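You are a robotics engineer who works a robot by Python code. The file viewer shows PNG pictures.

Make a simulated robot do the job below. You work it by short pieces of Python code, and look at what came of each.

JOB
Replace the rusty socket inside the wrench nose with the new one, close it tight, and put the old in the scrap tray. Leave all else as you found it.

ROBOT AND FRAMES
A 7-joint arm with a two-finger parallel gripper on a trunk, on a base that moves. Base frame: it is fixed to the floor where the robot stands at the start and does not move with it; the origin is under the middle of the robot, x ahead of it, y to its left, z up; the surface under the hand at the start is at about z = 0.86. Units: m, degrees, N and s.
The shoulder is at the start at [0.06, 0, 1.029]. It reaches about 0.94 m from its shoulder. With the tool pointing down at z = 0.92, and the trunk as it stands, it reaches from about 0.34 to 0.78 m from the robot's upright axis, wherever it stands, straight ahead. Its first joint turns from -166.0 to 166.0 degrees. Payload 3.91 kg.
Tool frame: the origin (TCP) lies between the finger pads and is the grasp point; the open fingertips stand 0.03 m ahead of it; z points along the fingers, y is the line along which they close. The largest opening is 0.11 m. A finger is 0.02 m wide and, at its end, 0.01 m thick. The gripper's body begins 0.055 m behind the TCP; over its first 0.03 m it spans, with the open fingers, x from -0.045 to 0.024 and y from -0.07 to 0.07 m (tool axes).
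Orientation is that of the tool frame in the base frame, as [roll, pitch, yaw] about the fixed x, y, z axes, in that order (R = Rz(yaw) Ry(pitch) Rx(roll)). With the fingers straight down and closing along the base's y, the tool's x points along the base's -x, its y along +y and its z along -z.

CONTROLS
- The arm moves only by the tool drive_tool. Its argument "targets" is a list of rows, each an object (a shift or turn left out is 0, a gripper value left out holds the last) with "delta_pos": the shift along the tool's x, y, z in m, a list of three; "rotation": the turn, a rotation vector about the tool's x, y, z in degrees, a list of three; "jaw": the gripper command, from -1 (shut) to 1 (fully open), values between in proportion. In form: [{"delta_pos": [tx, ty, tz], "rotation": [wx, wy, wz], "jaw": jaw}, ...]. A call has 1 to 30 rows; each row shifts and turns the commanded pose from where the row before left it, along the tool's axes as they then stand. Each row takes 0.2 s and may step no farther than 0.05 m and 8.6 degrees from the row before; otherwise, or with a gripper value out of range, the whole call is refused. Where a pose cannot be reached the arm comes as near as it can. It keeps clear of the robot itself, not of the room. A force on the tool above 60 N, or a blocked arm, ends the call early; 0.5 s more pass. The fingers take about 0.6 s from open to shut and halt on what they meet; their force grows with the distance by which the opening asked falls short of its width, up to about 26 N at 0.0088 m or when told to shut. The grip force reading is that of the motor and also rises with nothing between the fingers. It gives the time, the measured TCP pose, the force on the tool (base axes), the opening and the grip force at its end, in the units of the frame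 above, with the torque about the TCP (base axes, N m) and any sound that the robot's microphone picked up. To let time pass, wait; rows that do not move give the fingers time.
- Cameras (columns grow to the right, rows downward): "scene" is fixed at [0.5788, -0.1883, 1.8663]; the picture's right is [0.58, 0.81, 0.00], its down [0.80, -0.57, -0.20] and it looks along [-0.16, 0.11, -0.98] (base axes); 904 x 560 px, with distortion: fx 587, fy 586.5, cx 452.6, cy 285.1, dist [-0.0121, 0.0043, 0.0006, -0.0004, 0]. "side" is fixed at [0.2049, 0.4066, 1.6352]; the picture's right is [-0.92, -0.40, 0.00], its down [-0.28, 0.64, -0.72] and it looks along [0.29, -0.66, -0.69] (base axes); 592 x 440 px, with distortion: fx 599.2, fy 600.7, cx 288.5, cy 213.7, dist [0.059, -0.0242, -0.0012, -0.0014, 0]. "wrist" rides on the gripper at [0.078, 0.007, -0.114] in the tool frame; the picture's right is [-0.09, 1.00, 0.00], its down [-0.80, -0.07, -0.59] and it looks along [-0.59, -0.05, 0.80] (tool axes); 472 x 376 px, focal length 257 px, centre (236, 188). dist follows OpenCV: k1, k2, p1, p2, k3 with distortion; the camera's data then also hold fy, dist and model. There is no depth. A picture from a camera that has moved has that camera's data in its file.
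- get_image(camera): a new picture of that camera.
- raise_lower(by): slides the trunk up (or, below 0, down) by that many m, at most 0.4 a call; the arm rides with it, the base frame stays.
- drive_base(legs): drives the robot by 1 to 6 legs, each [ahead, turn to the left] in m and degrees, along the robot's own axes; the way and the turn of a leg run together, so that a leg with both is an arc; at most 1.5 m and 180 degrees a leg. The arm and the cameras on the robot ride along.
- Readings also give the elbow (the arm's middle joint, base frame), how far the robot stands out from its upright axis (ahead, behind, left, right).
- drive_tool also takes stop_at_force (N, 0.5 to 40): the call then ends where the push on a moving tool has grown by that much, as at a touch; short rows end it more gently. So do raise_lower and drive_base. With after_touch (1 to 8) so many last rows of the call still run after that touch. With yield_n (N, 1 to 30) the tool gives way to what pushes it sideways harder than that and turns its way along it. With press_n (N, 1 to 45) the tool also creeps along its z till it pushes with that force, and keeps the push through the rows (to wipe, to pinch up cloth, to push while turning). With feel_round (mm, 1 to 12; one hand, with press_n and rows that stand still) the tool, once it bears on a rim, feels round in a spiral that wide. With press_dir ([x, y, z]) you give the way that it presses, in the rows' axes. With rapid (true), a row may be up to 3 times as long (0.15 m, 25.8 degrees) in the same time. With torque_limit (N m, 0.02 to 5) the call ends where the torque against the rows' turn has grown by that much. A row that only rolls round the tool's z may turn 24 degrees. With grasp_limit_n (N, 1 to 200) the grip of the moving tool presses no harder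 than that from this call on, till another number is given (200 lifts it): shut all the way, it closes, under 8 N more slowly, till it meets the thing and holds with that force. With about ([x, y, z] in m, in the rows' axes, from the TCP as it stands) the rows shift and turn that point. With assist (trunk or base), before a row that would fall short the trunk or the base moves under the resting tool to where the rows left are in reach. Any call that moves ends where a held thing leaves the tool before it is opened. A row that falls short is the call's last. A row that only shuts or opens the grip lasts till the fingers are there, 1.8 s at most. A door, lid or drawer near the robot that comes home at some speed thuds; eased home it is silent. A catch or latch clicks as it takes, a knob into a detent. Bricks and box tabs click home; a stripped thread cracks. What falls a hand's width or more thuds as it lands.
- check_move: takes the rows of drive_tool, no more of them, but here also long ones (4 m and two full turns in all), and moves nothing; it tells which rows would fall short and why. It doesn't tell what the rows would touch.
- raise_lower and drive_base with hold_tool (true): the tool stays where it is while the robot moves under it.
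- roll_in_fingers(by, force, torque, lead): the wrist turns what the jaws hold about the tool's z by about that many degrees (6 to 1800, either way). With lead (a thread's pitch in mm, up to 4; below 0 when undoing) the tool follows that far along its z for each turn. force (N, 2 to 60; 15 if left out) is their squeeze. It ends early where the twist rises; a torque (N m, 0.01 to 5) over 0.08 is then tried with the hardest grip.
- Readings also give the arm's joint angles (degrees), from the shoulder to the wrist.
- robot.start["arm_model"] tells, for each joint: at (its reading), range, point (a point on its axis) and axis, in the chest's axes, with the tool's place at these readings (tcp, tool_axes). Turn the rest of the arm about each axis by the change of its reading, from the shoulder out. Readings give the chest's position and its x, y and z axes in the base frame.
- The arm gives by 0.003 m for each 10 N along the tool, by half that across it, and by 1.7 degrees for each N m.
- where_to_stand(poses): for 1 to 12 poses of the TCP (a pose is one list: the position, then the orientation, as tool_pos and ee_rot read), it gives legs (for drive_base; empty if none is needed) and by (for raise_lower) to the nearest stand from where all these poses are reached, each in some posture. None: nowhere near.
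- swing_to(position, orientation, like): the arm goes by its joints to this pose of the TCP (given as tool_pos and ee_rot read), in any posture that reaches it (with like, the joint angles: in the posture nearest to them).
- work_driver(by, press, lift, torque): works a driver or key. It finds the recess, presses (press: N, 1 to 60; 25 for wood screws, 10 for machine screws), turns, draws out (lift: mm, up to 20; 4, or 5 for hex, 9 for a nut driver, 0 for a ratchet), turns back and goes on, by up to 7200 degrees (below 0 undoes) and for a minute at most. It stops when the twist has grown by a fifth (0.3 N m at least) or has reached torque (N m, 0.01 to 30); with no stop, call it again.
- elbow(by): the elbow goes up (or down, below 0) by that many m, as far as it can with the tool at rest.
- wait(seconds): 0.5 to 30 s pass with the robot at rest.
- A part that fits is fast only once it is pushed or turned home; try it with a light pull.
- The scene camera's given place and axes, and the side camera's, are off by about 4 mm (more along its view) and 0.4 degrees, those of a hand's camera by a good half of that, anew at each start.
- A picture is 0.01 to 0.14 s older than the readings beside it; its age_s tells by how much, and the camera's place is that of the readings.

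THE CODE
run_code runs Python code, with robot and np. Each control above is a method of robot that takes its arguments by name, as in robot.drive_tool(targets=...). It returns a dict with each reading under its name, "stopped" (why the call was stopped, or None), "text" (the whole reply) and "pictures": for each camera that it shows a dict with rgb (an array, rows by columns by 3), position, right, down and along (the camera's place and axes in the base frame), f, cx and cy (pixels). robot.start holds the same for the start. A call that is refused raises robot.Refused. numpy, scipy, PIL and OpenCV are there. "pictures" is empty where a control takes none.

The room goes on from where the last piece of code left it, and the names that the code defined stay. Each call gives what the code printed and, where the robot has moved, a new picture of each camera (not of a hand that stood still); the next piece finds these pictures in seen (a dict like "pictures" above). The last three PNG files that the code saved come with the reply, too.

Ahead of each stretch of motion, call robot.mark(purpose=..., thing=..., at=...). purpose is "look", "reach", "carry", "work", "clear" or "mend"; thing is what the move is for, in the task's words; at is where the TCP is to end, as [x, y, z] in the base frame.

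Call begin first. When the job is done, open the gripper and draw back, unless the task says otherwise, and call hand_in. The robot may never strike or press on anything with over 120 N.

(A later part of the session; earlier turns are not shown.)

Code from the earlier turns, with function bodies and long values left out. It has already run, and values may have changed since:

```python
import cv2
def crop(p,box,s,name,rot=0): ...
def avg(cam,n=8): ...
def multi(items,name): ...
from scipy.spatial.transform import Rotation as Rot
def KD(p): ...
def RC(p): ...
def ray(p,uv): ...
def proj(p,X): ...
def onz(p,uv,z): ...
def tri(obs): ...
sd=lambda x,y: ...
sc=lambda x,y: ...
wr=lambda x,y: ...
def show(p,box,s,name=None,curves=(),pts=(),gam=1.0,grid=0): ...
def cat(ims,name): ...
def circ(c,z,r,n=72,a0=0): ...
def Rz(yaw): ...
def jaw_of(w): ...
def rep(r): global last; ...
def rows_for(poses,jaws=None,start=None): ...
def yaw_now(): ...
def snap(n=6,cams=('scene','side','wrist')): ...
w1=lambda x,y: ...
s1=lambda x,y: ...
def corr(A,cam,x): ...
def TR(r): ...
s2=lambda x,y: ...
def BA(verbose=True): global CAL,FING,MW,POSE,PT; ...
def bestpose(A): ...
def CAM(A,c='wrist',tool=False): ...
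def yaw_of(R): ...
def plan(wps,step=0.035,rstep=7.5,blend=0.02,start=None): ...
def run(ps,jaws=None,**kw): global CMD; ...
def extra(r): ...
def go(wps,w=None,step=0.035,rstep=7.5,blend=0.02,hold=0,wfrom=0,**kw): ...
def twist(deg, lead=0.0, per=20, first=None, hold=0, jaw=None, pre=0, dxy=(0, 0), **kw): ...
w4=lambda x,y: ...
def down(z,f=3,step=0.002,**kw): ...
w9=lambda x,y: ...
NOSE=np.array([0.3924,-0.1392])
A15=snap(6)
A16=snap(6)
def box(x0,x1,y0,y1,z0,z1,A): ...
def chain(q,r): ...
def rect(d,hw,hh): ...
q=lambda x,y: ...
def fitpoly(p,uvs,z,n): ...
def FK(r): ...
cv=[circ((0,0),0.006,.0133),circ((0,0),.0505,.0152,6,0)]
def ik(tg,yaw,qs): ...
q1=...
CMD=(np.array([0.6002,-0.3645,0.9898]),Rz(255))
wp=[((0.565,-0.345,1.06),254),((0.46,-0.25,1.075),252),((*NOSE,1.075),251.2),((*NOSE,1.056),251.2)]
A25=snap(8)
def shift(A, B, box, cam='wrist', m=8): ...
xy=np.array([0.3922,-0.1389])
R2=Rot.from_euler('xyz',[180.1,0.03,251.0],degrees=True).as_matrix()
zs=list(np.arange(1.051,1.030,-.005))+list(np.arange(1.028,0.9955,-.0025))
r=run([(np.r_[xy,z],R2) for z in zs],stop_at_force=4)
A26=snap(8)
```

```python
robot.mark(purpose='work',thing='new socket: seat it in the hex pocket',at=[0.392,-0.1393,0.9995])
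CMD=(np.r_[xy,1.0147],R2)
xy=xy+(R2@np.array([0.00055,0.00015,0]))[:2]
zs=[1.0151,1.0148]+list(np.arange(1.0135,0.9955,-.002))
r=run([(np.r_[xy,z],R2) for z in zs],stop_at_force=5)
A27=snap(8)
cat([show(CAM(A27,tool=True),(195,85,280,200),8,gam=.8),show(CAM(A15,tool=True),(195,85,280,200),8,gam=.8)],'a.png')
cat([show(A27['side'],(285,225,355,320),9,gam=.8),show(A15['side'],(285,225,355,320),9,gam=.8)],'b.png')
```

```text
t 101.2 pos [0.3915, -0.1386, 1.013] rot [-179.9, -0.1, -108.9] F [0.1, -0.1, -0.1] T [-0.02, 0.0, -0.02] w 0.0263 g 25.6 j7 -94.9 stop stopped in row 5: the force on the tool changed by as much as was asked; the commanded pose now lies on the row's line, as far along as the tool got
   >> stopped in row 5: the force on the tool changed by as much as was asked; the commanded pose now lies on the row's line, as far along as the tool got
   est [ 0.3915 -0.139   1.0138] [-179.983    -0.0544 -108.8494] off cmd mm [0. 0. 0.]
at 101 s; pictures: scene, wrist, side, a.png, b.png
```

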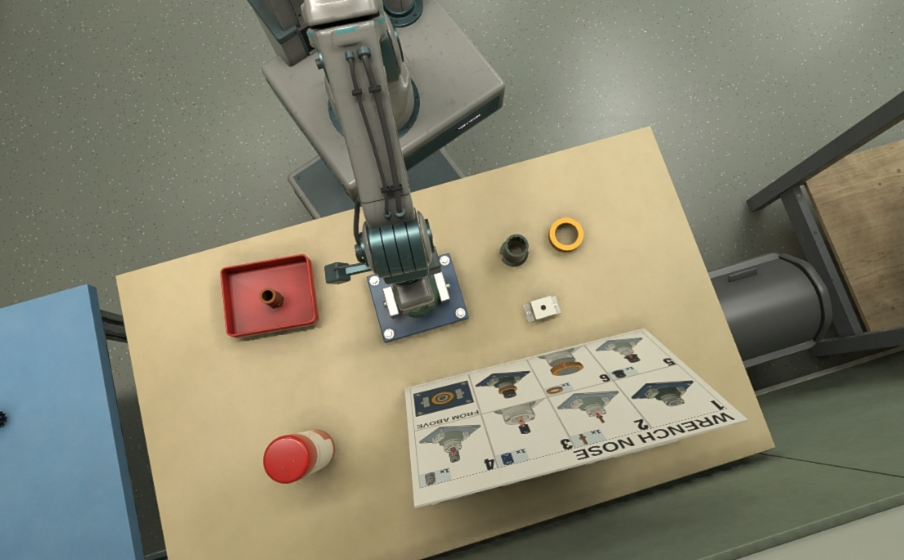

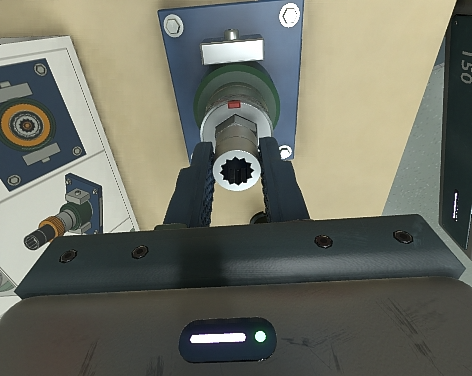

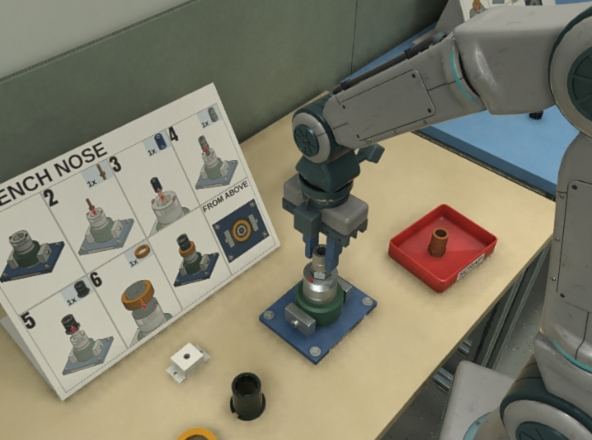

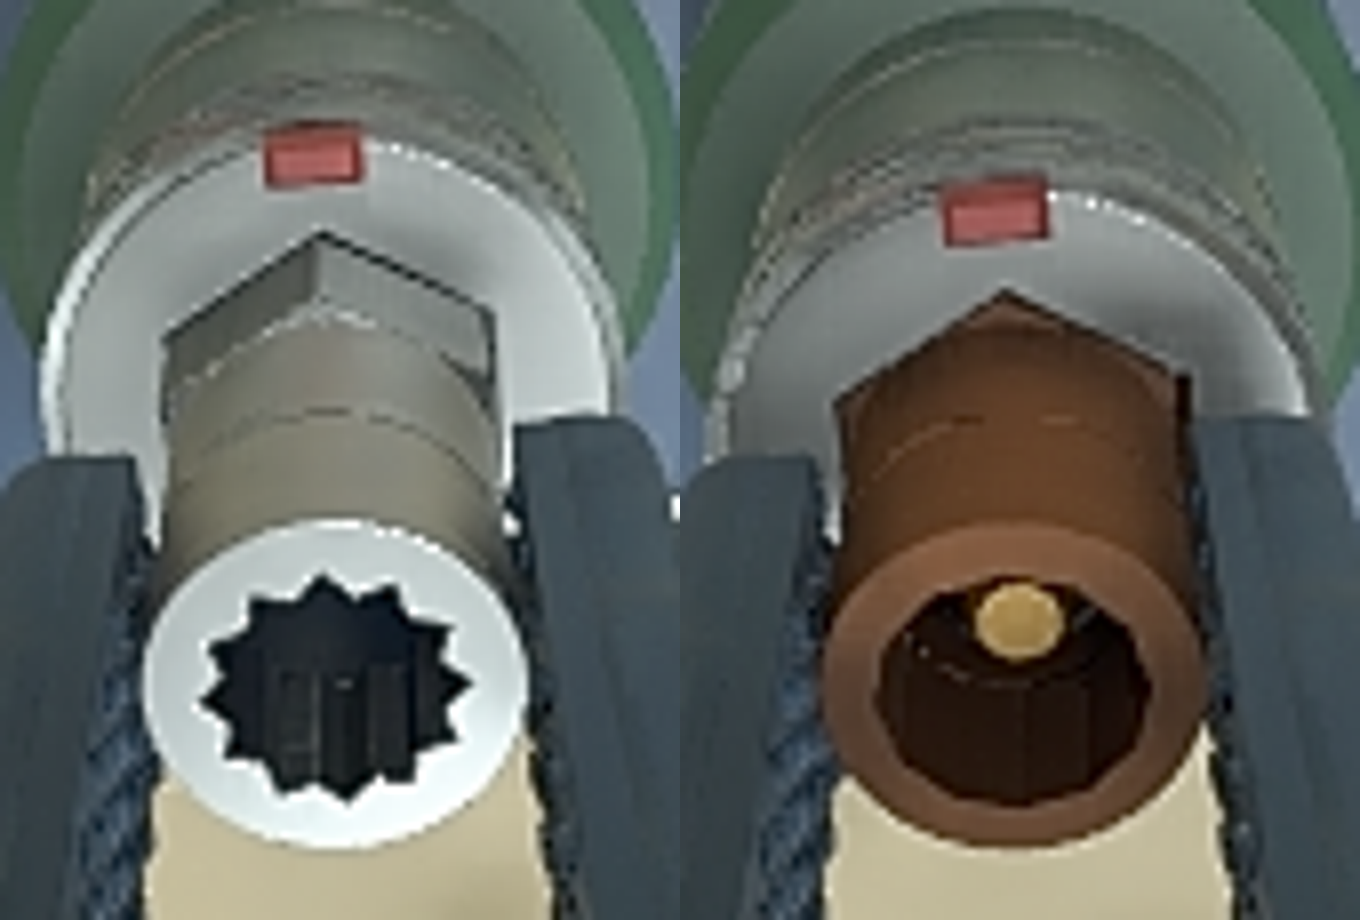

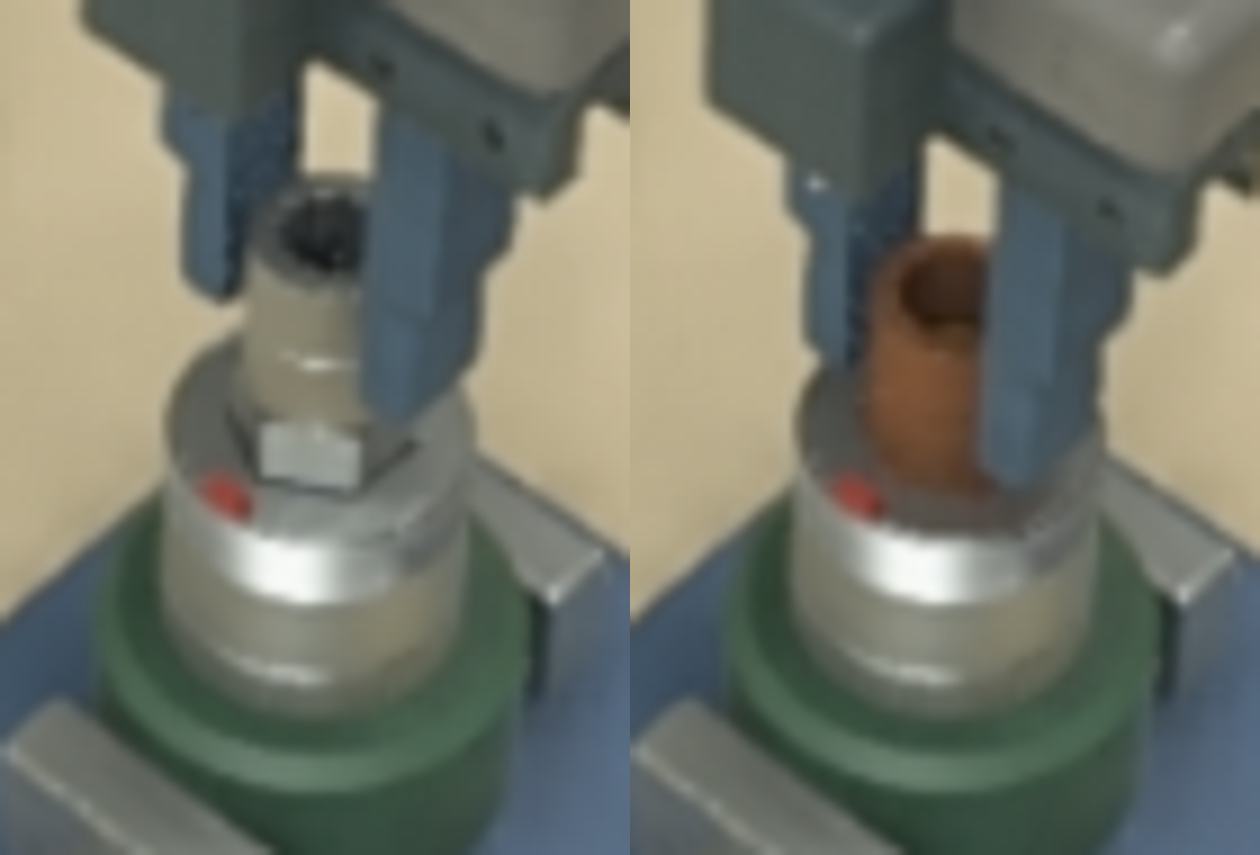

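```python
A27b=snap(24,('wrist','side'))
show(A27b['wrist'],(208,105,266,150),24,'a.png',gam=.8,grid=5)
cat([show(A27b['side'],(304,258,338,286),22,gam=.8),show(A26['side'],(304,258,338,286),22,gam=.8)],'b.png')
def rectify(p,z,half=0.022,n=700,c=(0,0)):
    g=np.linspace(-half,half,n);Y,X=np.meshgrid(g,-g)
    uv=proj(p,np.c_[X.ravel()+c[0],Y.ravel()+c[1],np.full(n*n,z)]).reshape(n,n,2).astype(np.float32)
    return cv2.remap(p['rgb'],uv[...,0],uv[...,1],cv2.INTER_CUBIC)
ims=[]
for A,z in((A27b,.0505),(A15,.0362)):
    im=rectify(CAM(A,tool=True),z);im=(255*(im/255.)**.75).astype(np.uint8)
    h=circ((0,0),0,.0175,6,0);pp=np.c_[350+h[:,1]/.022*350,350-h[:,0]/.022*350]
    cv2.polylines(im,[np.round(pp*16).astype(np.int32)],True,(0,255,0),1,cv2.LINE_AA,4);ims.append(im)
cat(ims,'c.png')
for nm,b in [('lug',(222,94,248,110)),('b3',(163,12,185,37)),('b4',(277,2,302,28)),('jaw',(200,30,266,68))]: print(nm,shift(A27,A26,b))
```

```text
lug (-0.125, 1.125, 0.93)
b3 (0.125, 1.125, 0.98)
b4 (0.0, 1.125, 0.94)
jaw (0.0, 1.125, 0.99)
at 101 s; pictures: a.png, b.png, c.png
```

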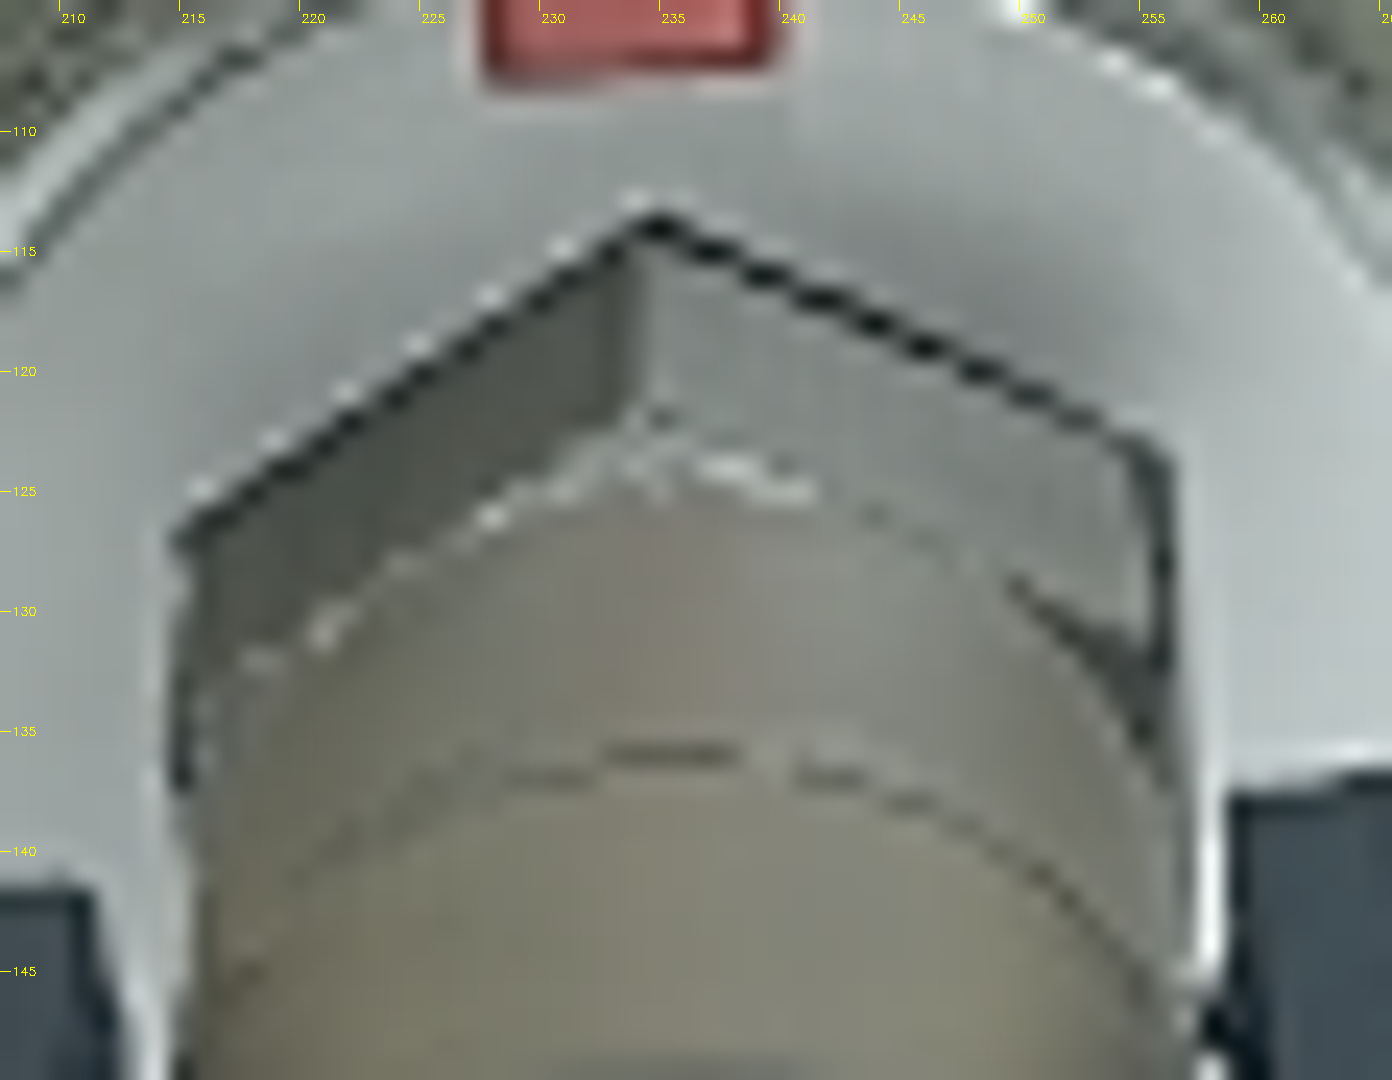

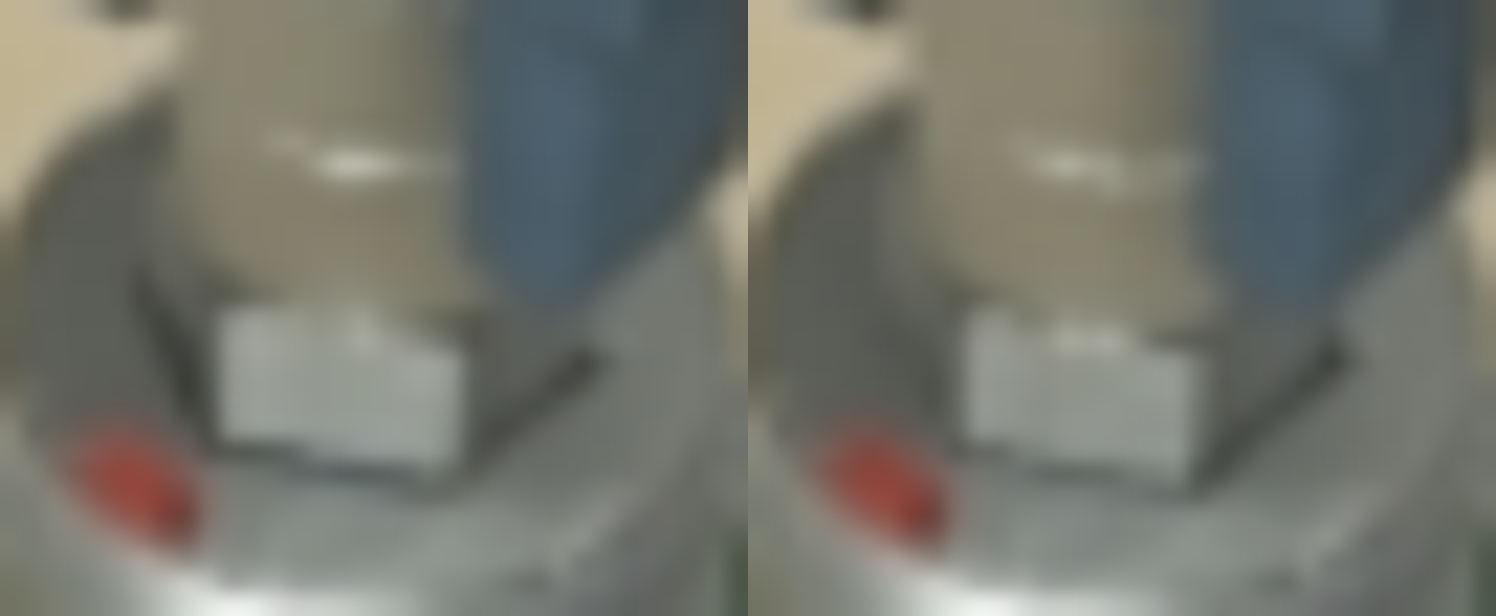

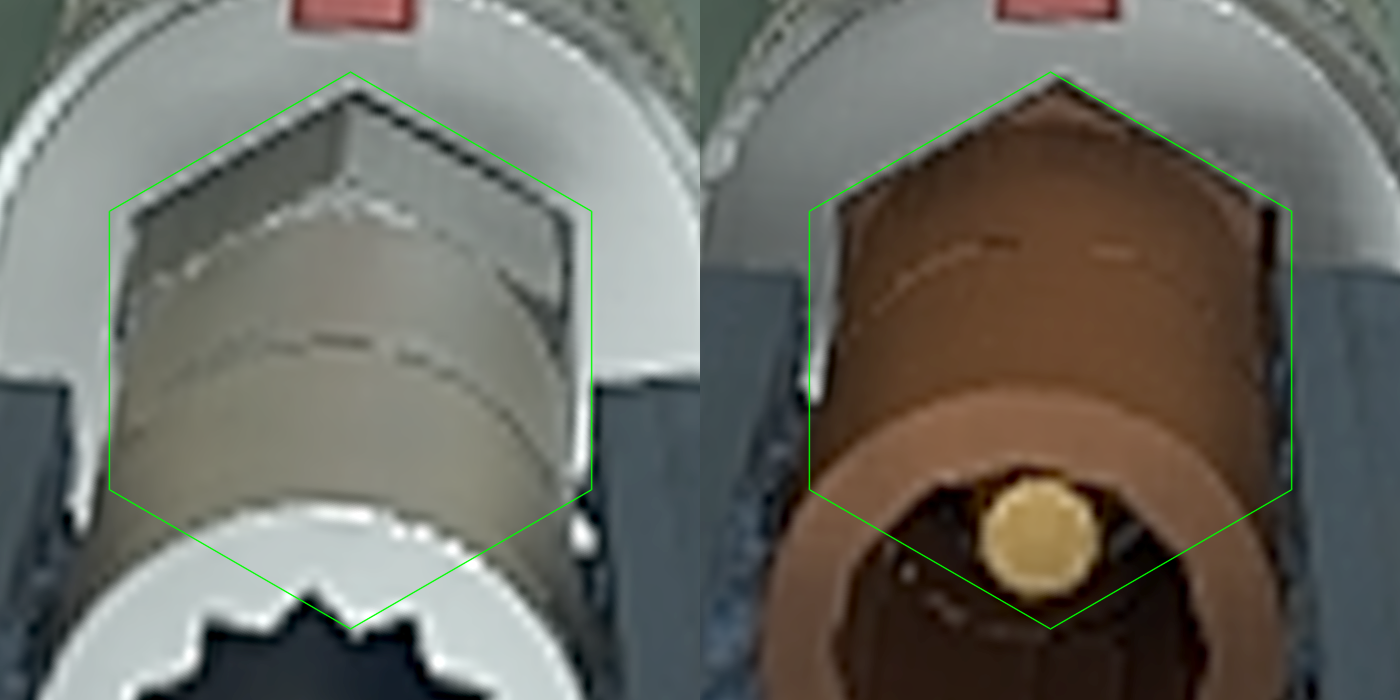

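```python
CMD=(np.r_[xy,1.0143],R2)
xy=xy+(R2@np.array([-0.00005,0.0006,0]))[:2]
zs=[1.0150,1.0148]+list(np.arange(1.0135,0.9955,-.002))
r=run([(np.r_[xy,z],R2) for z in zs],stop_at_force=5)
A28=snap(8)
cat([show(CAM(A28,tool=True),(195,85,280,200),8,gam=.8),show(CAM(A15,tool=True),(195,85,280,200),8,gam=.8)],'a.png')
cat([show(A28['side'],(285,225,355,320),9,gam=.8),show(A15['side'],(285,225,355,320),9,gam=.8)],'b.png')
```

```text
t 102.7 pos [0.3912, -0.1401, 1.0144] rot [180.0, -0.1, -108.9] F [1.1, -0.6, 0.4] T [0.0, 0.02, -0.01] w 0.0263 g 26.1 j7 -94.9 stop stopped in row 5: the force on the tool changed by as much as was asked; the commanded pose now lies on the row's line, as far along as the tool got
   >> stopped in row 5: the force on the tool changed by as much as was asked; the commanded pose now lies on the row's line, as far along as the tool got
   est [ 0.3912 -0.1393  1.0145] [ 179.9671   -0.0492 -108.7999] off cmd mm [0. 0. 0.]
at 103 s; pictures: scene, wrist, side, a.png, b.png
```

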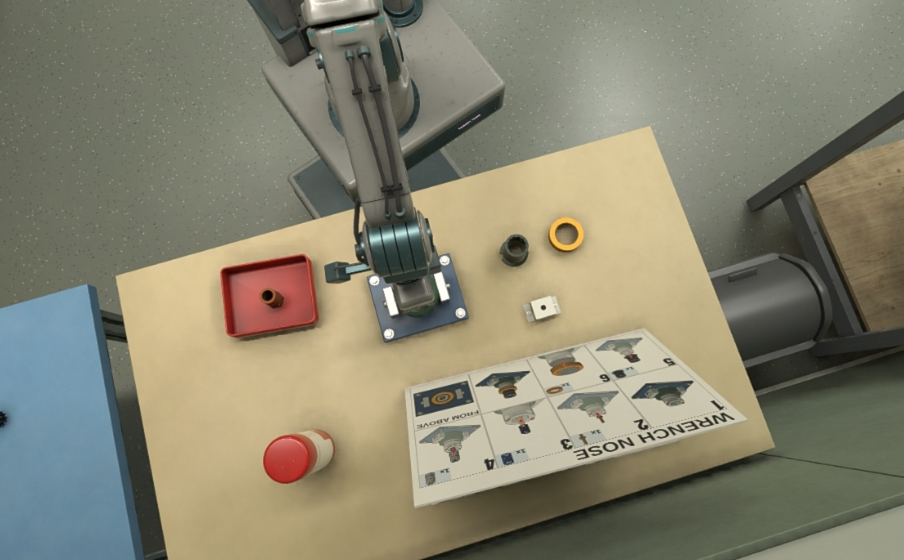

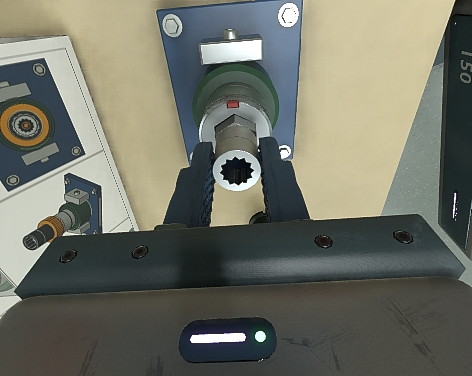

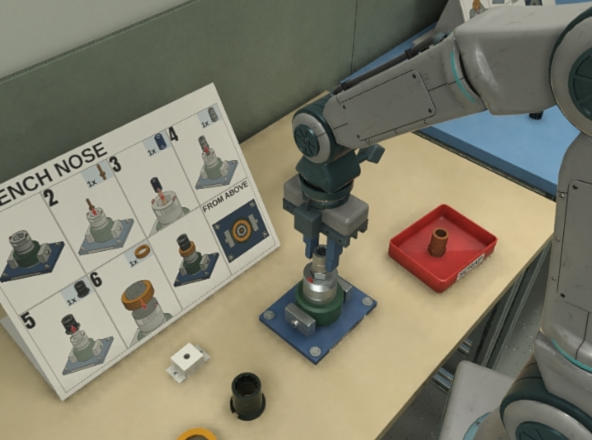

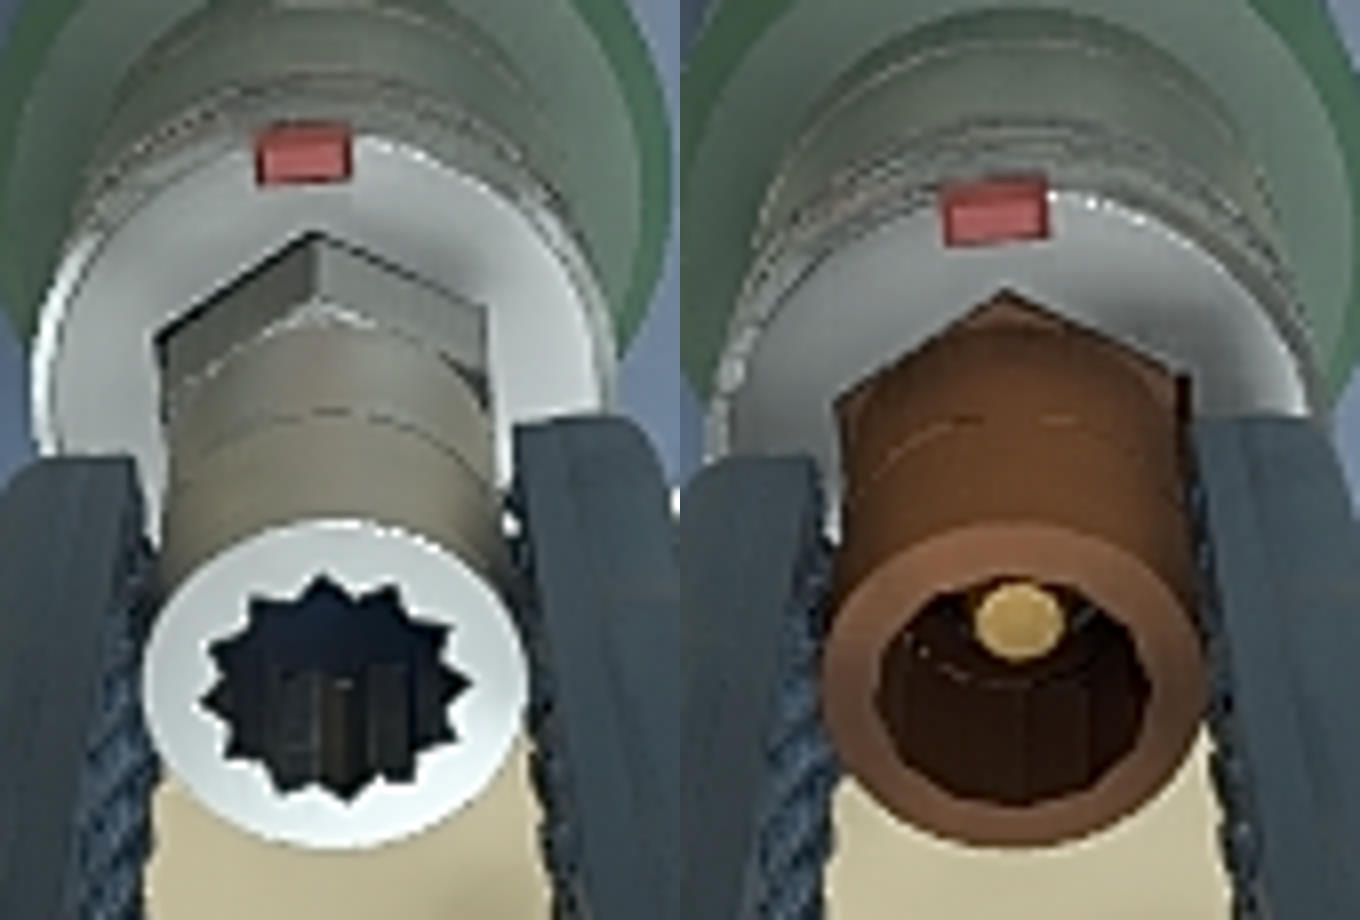

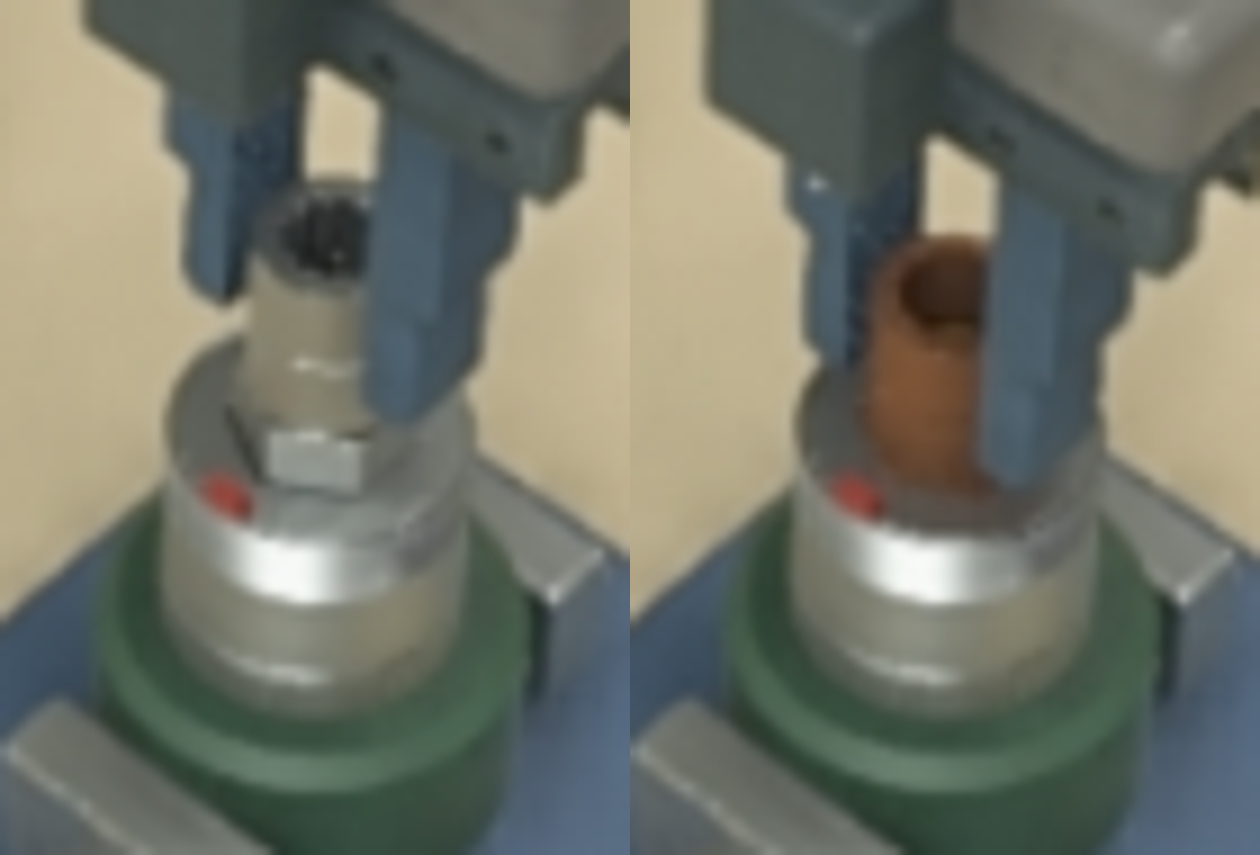

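```python
A28b=snap(24,('wrist','side'))
for nm,b in [('lug',(222,94,248,110)),('b3',(163,12,185,37)),('b4',(277,2,302,28)),('jaw',(200,30,266,68))]: print(nm,shift(A28b,A27b,b))
show(A28b['wrist'],(208,105,266,150),24,'a.png',gam=.8,grid=5)
from scipy.ndimage import map_coordinates,gaussian_filter
def samp(p,X,ch=None):
    g=p['rgb'].astype(float).mean(2) if ch is None else ch
    uv=proj(p,X);return map_coordinates(g,[uv[:,1],uv[:,0]],order=3)
def star_angle(A,z=.0062):
    p=CAM(A,tool=True);a=np.linspace(0,2*np.pi,360,endpoint=False);c=np.zeros(2);rr=np.linspace(.0065,.011,46)
    for it in range(3):
        X=np.array([[c[0]+r*np.cos(t),c[1]+r*np.sin(t),z] for t in a for r in rr]);v=samp(p,X).reshape(len(a),-1)
        th=(np.median(v[:,-3:])+np.median(v[:,:3]))/2;e=rr[0]+(v<th).sum(1)*(rr[1]-rr[0])
        c=c+2*np.array([(e*np.cos(a)).mean(),(e*np.sin(a)).mean()])
    return c*1000,np.degrees(np.angle((e*np.exp(12j*a)).sum()))/12,e.mean()
for A in (A25,A27b,A28b): print('star',star_angle(A))
def edge(A,z,k,lo=.0115,hi=.0165,rng=(-.006,.006),sign=1):
    p=CAM(A,tool=True);an=np.radians(k);n=np.array([np.cos(an),np.sin(an)]);t=np.array([-n[1],n[0]])
    ss=np.linspace(*rng,41);dd=np.linspace(lo,hi,101)
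    v=samp(p,np.array([[*(n*d+t*s),z] for s in ss for d in dd])).reshape(41,-1)
    g=np.gradient(gaussian_filter(v,(1,3)),axis=1)*sign;e=dd[g.argmax(1)];f=np.polyfit(ss,e,1)
    return round(f[1]*1000,2),round(-np.degrees(f[0]),2),round(np.std(e-np.polyval(f,ss))*1000,2)
for nm,A in (('26',A26),('27',A27b),('28',A28b)): print('pocket',nm,[edge(A,.0505,k) for k in(-30,30)],[edge(A,.0505,k,rng=r_) for k,r_ in((-90,(.005,.0075)),(90,(-.0075,-.005)))])
print('pocket 25',[edge(A25,.0922,k) for k in(-30,30,-90,90)])
cat([rectify(CAM(A,tool=True),.0505,.018) for A in (A25,A28b)],'b.png')
cat([show(A28b['side'],(304,258,338,286),22,gam=.8),show(A27b['side'],(304,258,338,286),22,gam=.8)],'c.png')
```

```text
lug (-1.25, -0.125, 0.95)
b3 (-1.125, -0.125, 0.98)
b4 (-1.125, -0.125, 0.96)
jaw (-1.25, -0.125, 0.99)
star (array([ 0.5016, -0.0711]), np.float64(-0.424752204965907), np.float64(0.008528055555555561))
star (array([ 0.4538, -0.0963]), np.float64(-0.3121003505848074), np.float64(0.008448055555555561))
star (array([ 0.4506, -0.0988]), np.float64(-0.32343337532739574), np.float64(0.008449166666666673))
pocket 26 [(np.float64(14.67), np.float64(0.65), np.float64(0.03)), (np.float64(15.05), np.float64(-0.08), np.float64(0.1))] [(np.float64(16.85), np.float64(27.66), np.float64(0.13)), (np.float64(14.05), np.float64(0.95), np.float64(0.01))]
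pocket 27 [(np.float64(14.21), np.float64(0.59), np.float64(0.02)), (np.float64(14.48), np.float64(0.14), np.float64(0.05))] [(np.float64(16.43), np.float64(23.78), np.float64(0.13)), (np.float64(14.1), np.float64(-0.0), np.float64(0.0))]
pocket 28 [(np.float64(14.68), np.float64(0.63), np.float64(0.03)), (np.float64(14.34), np.float64(0.55), np.float64(0.06))] [(np.float64(13.98), np.float64(-3.7), np.float64(0.03)), (np.float64(13.22), np.float64(1.96), np.float64(0.01))]
pocket 25 [(np.float64(14.18), np.float64(0.29), np.float64(0.07)), (np.float64(14.28), np.float64(2.96), np.float64(1.1)), (np.float64(13.31), np.float64(0.7), np.float64(0.15)), (np.float64(14.69), np.float64(-1.04), np.float64(0.09))]
at 103 s; pictures: a.png, b.png, c.png
```

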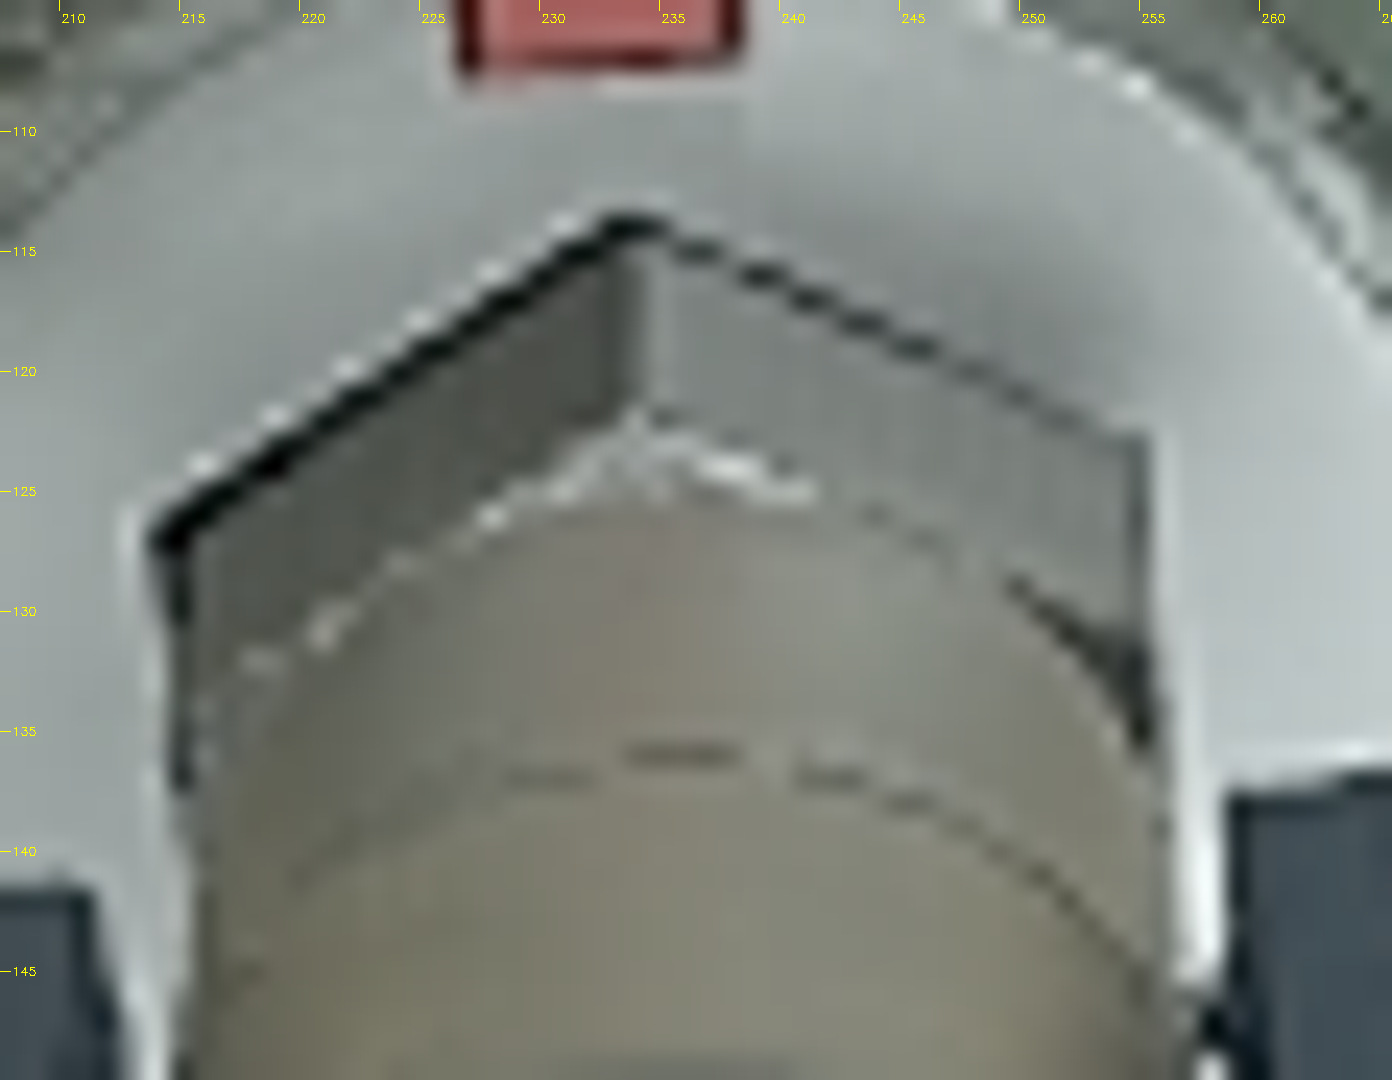

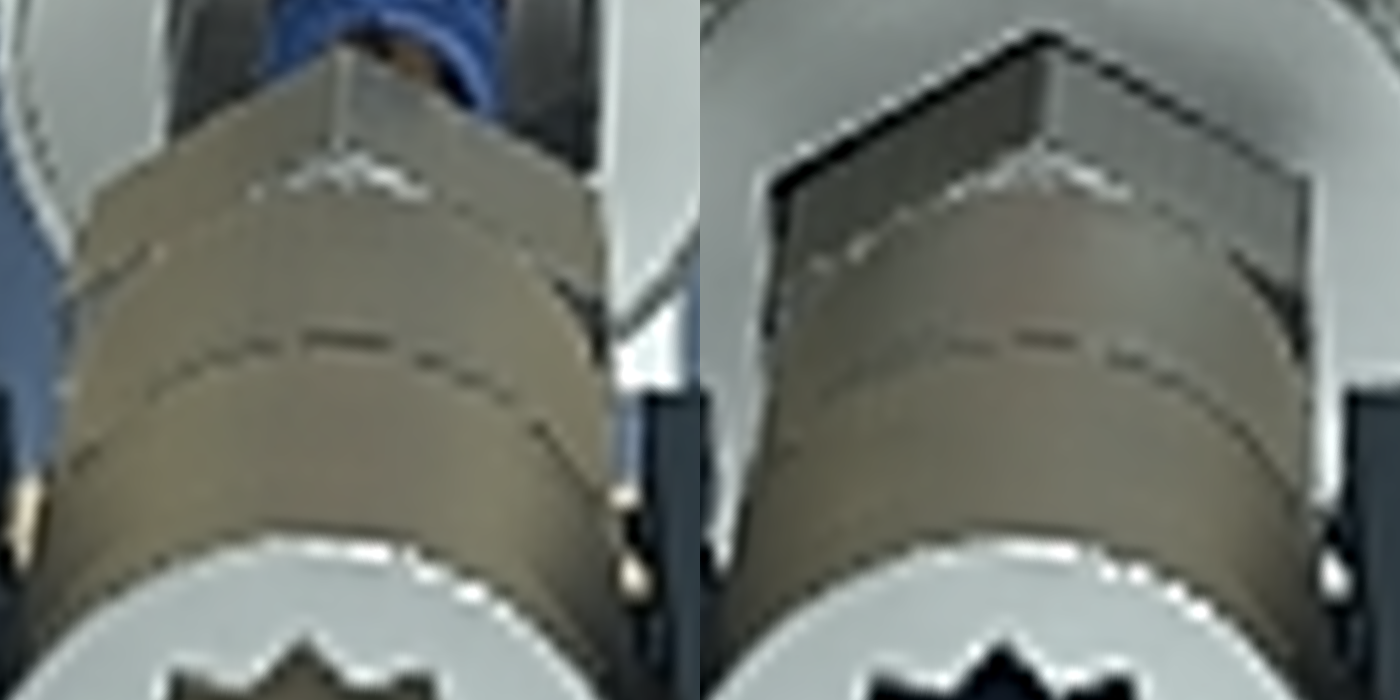

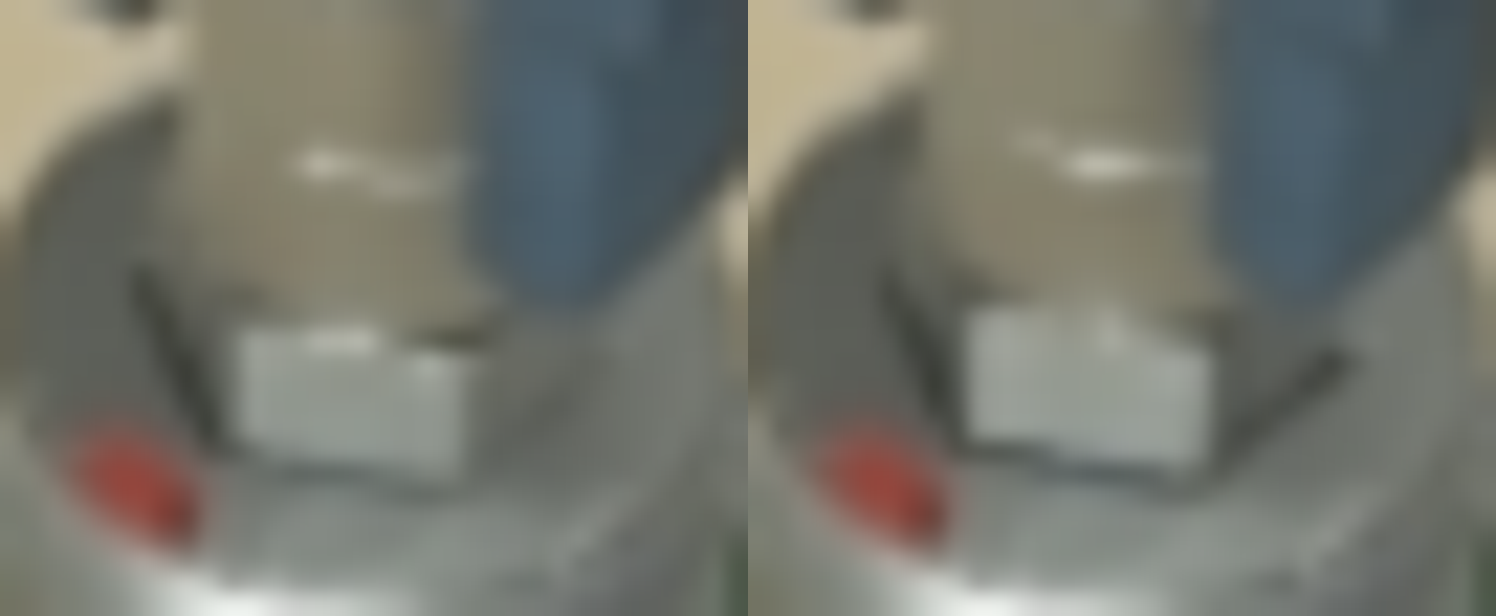

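```python
CMD=(np.r_[xy,1.0143],R2)
xy=xy+(R2@np.array([0.00005,-0.00036,0]))[:2]
R3=R2@Rot.from_euler('z',0.9,degrees=True).as_matrix()
ps=[(np.r_[xy,1.0149],R3),(np.r_[xy,1.0142],R3),(np.r_[xy,1.0134],R3)]
for a in (0,90,180,270): ps.append((np.r_[xy,1.0133]+R3@np.array([np.cos(np.radians(a)),np.sin(np.radians(a)),0])*.0005,R3))
ps+=[(np.r_[xy,1.0128],R3),(np.r_[xy,1.012],R3),(np.r_[xy,1.012],R3),(np.r_[xy,1.012],R3)]
r=run(ps)
A29=snap(8,('wrist','side'))
for nm,b in [('lug',(222,94,248,110)),('jaw',(200,30,266,68))]: print(nm,shift(A29,A27b,b))
show(A29['wrist'],(208,105,266,150),20,'a.png',gam=.8,grid=5)
```

```text
t 105.1 pos [0.3923, -0.14, 1.012] rot [179.8, 0.1, -109.8] F [-0.7, 0.5, -2.3] T [-0.03, -0.01, 0.0] w 0.0263 g 25.9 j7 -94.0 stop None
   >> mean force: [-0.28, 0.49, -1.56]
   est [ 0.3922 -0.1397  1.0121] [ 179.8697    0.059  -109.7834] off cmd mm [ 0.5473 -0.3842  0.0871]
lug (-0.75, 1.25, 0.93)
jaw (-1.0, 0.375, 0.97)
at 105 s; pictures: scene, wrist, side, a.png
```

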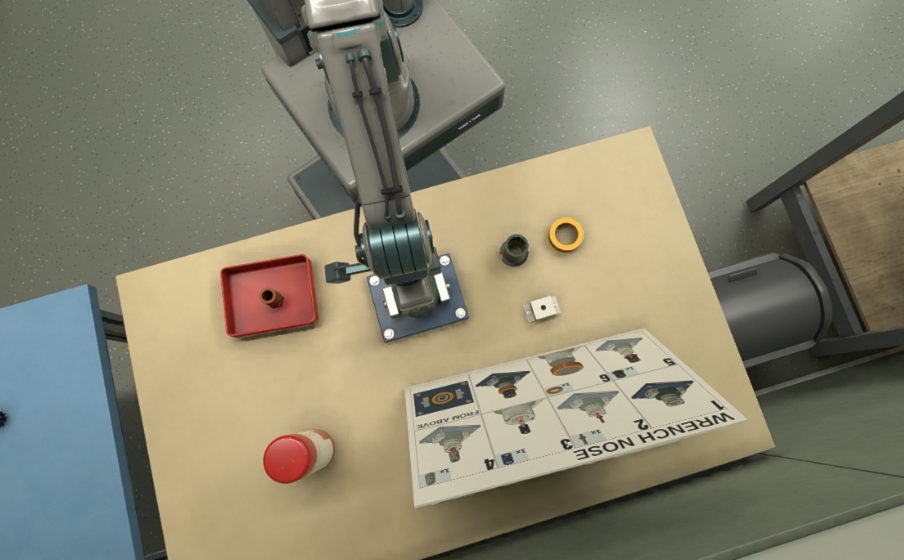

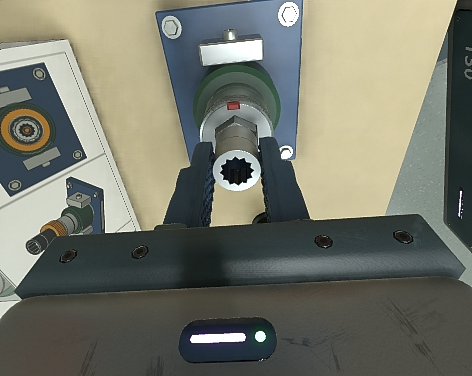

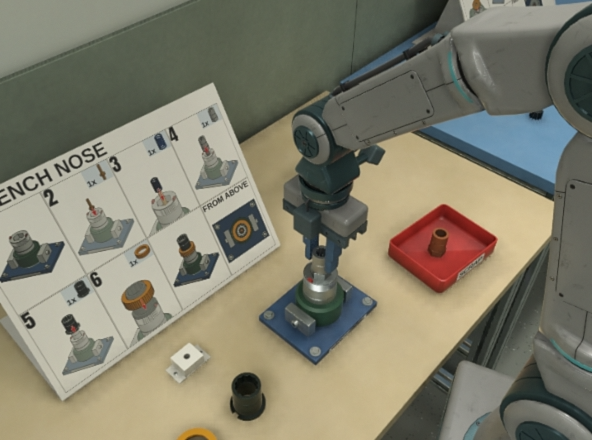

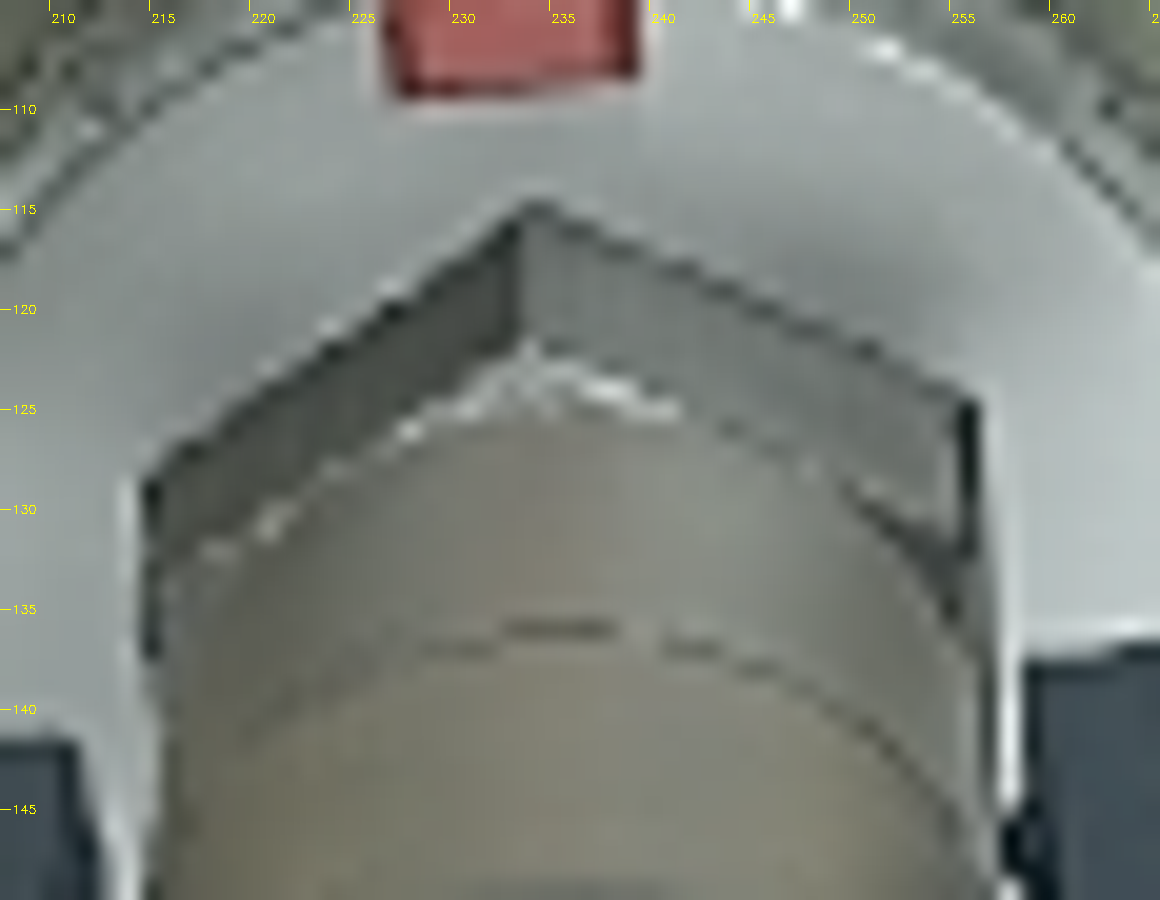

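```python
r=down(0.994,8,step=0.002)
A30=snap(8,('wrist','side'))
cat([show(A30['wrist'],(195,85,280,200),8,gam=.8),show(A15['wrist'],(195,85,280,200),8,gam=.8)],'a.png')
cat([show(A30['side'],(285,225,355,320),9,gam=.8),show(A15['side'],(285,225,355,320),9,gam=.8)],'b.png')
```

```text
t 107.6 pos [0.3914, -0.1392, 1.0013] rot [179.9, 0.0, -109.8] F [-0.1, 0.0, 0.3] T [-0.01, 0.0, 0.03] w 0.0263 g 26.4 j7 -94.0 stop stopped in row 10: the force on the tool changed by as much as was asked; the commanded pose now lies on the row's line, as far along as the tool got
   >> stopped in row 10: the force on the tool changed by as much as was asked; the commanded pose now lies on the row's line, as far along as the tool got
   est [ 0.3914 -0.1388  1.0012] [ 179.9209   -0.013  -109.7742] off cmd mm [0. 0. 0.]
at 108 s; pictures: scene, wrist, side, a.png, b.png
```

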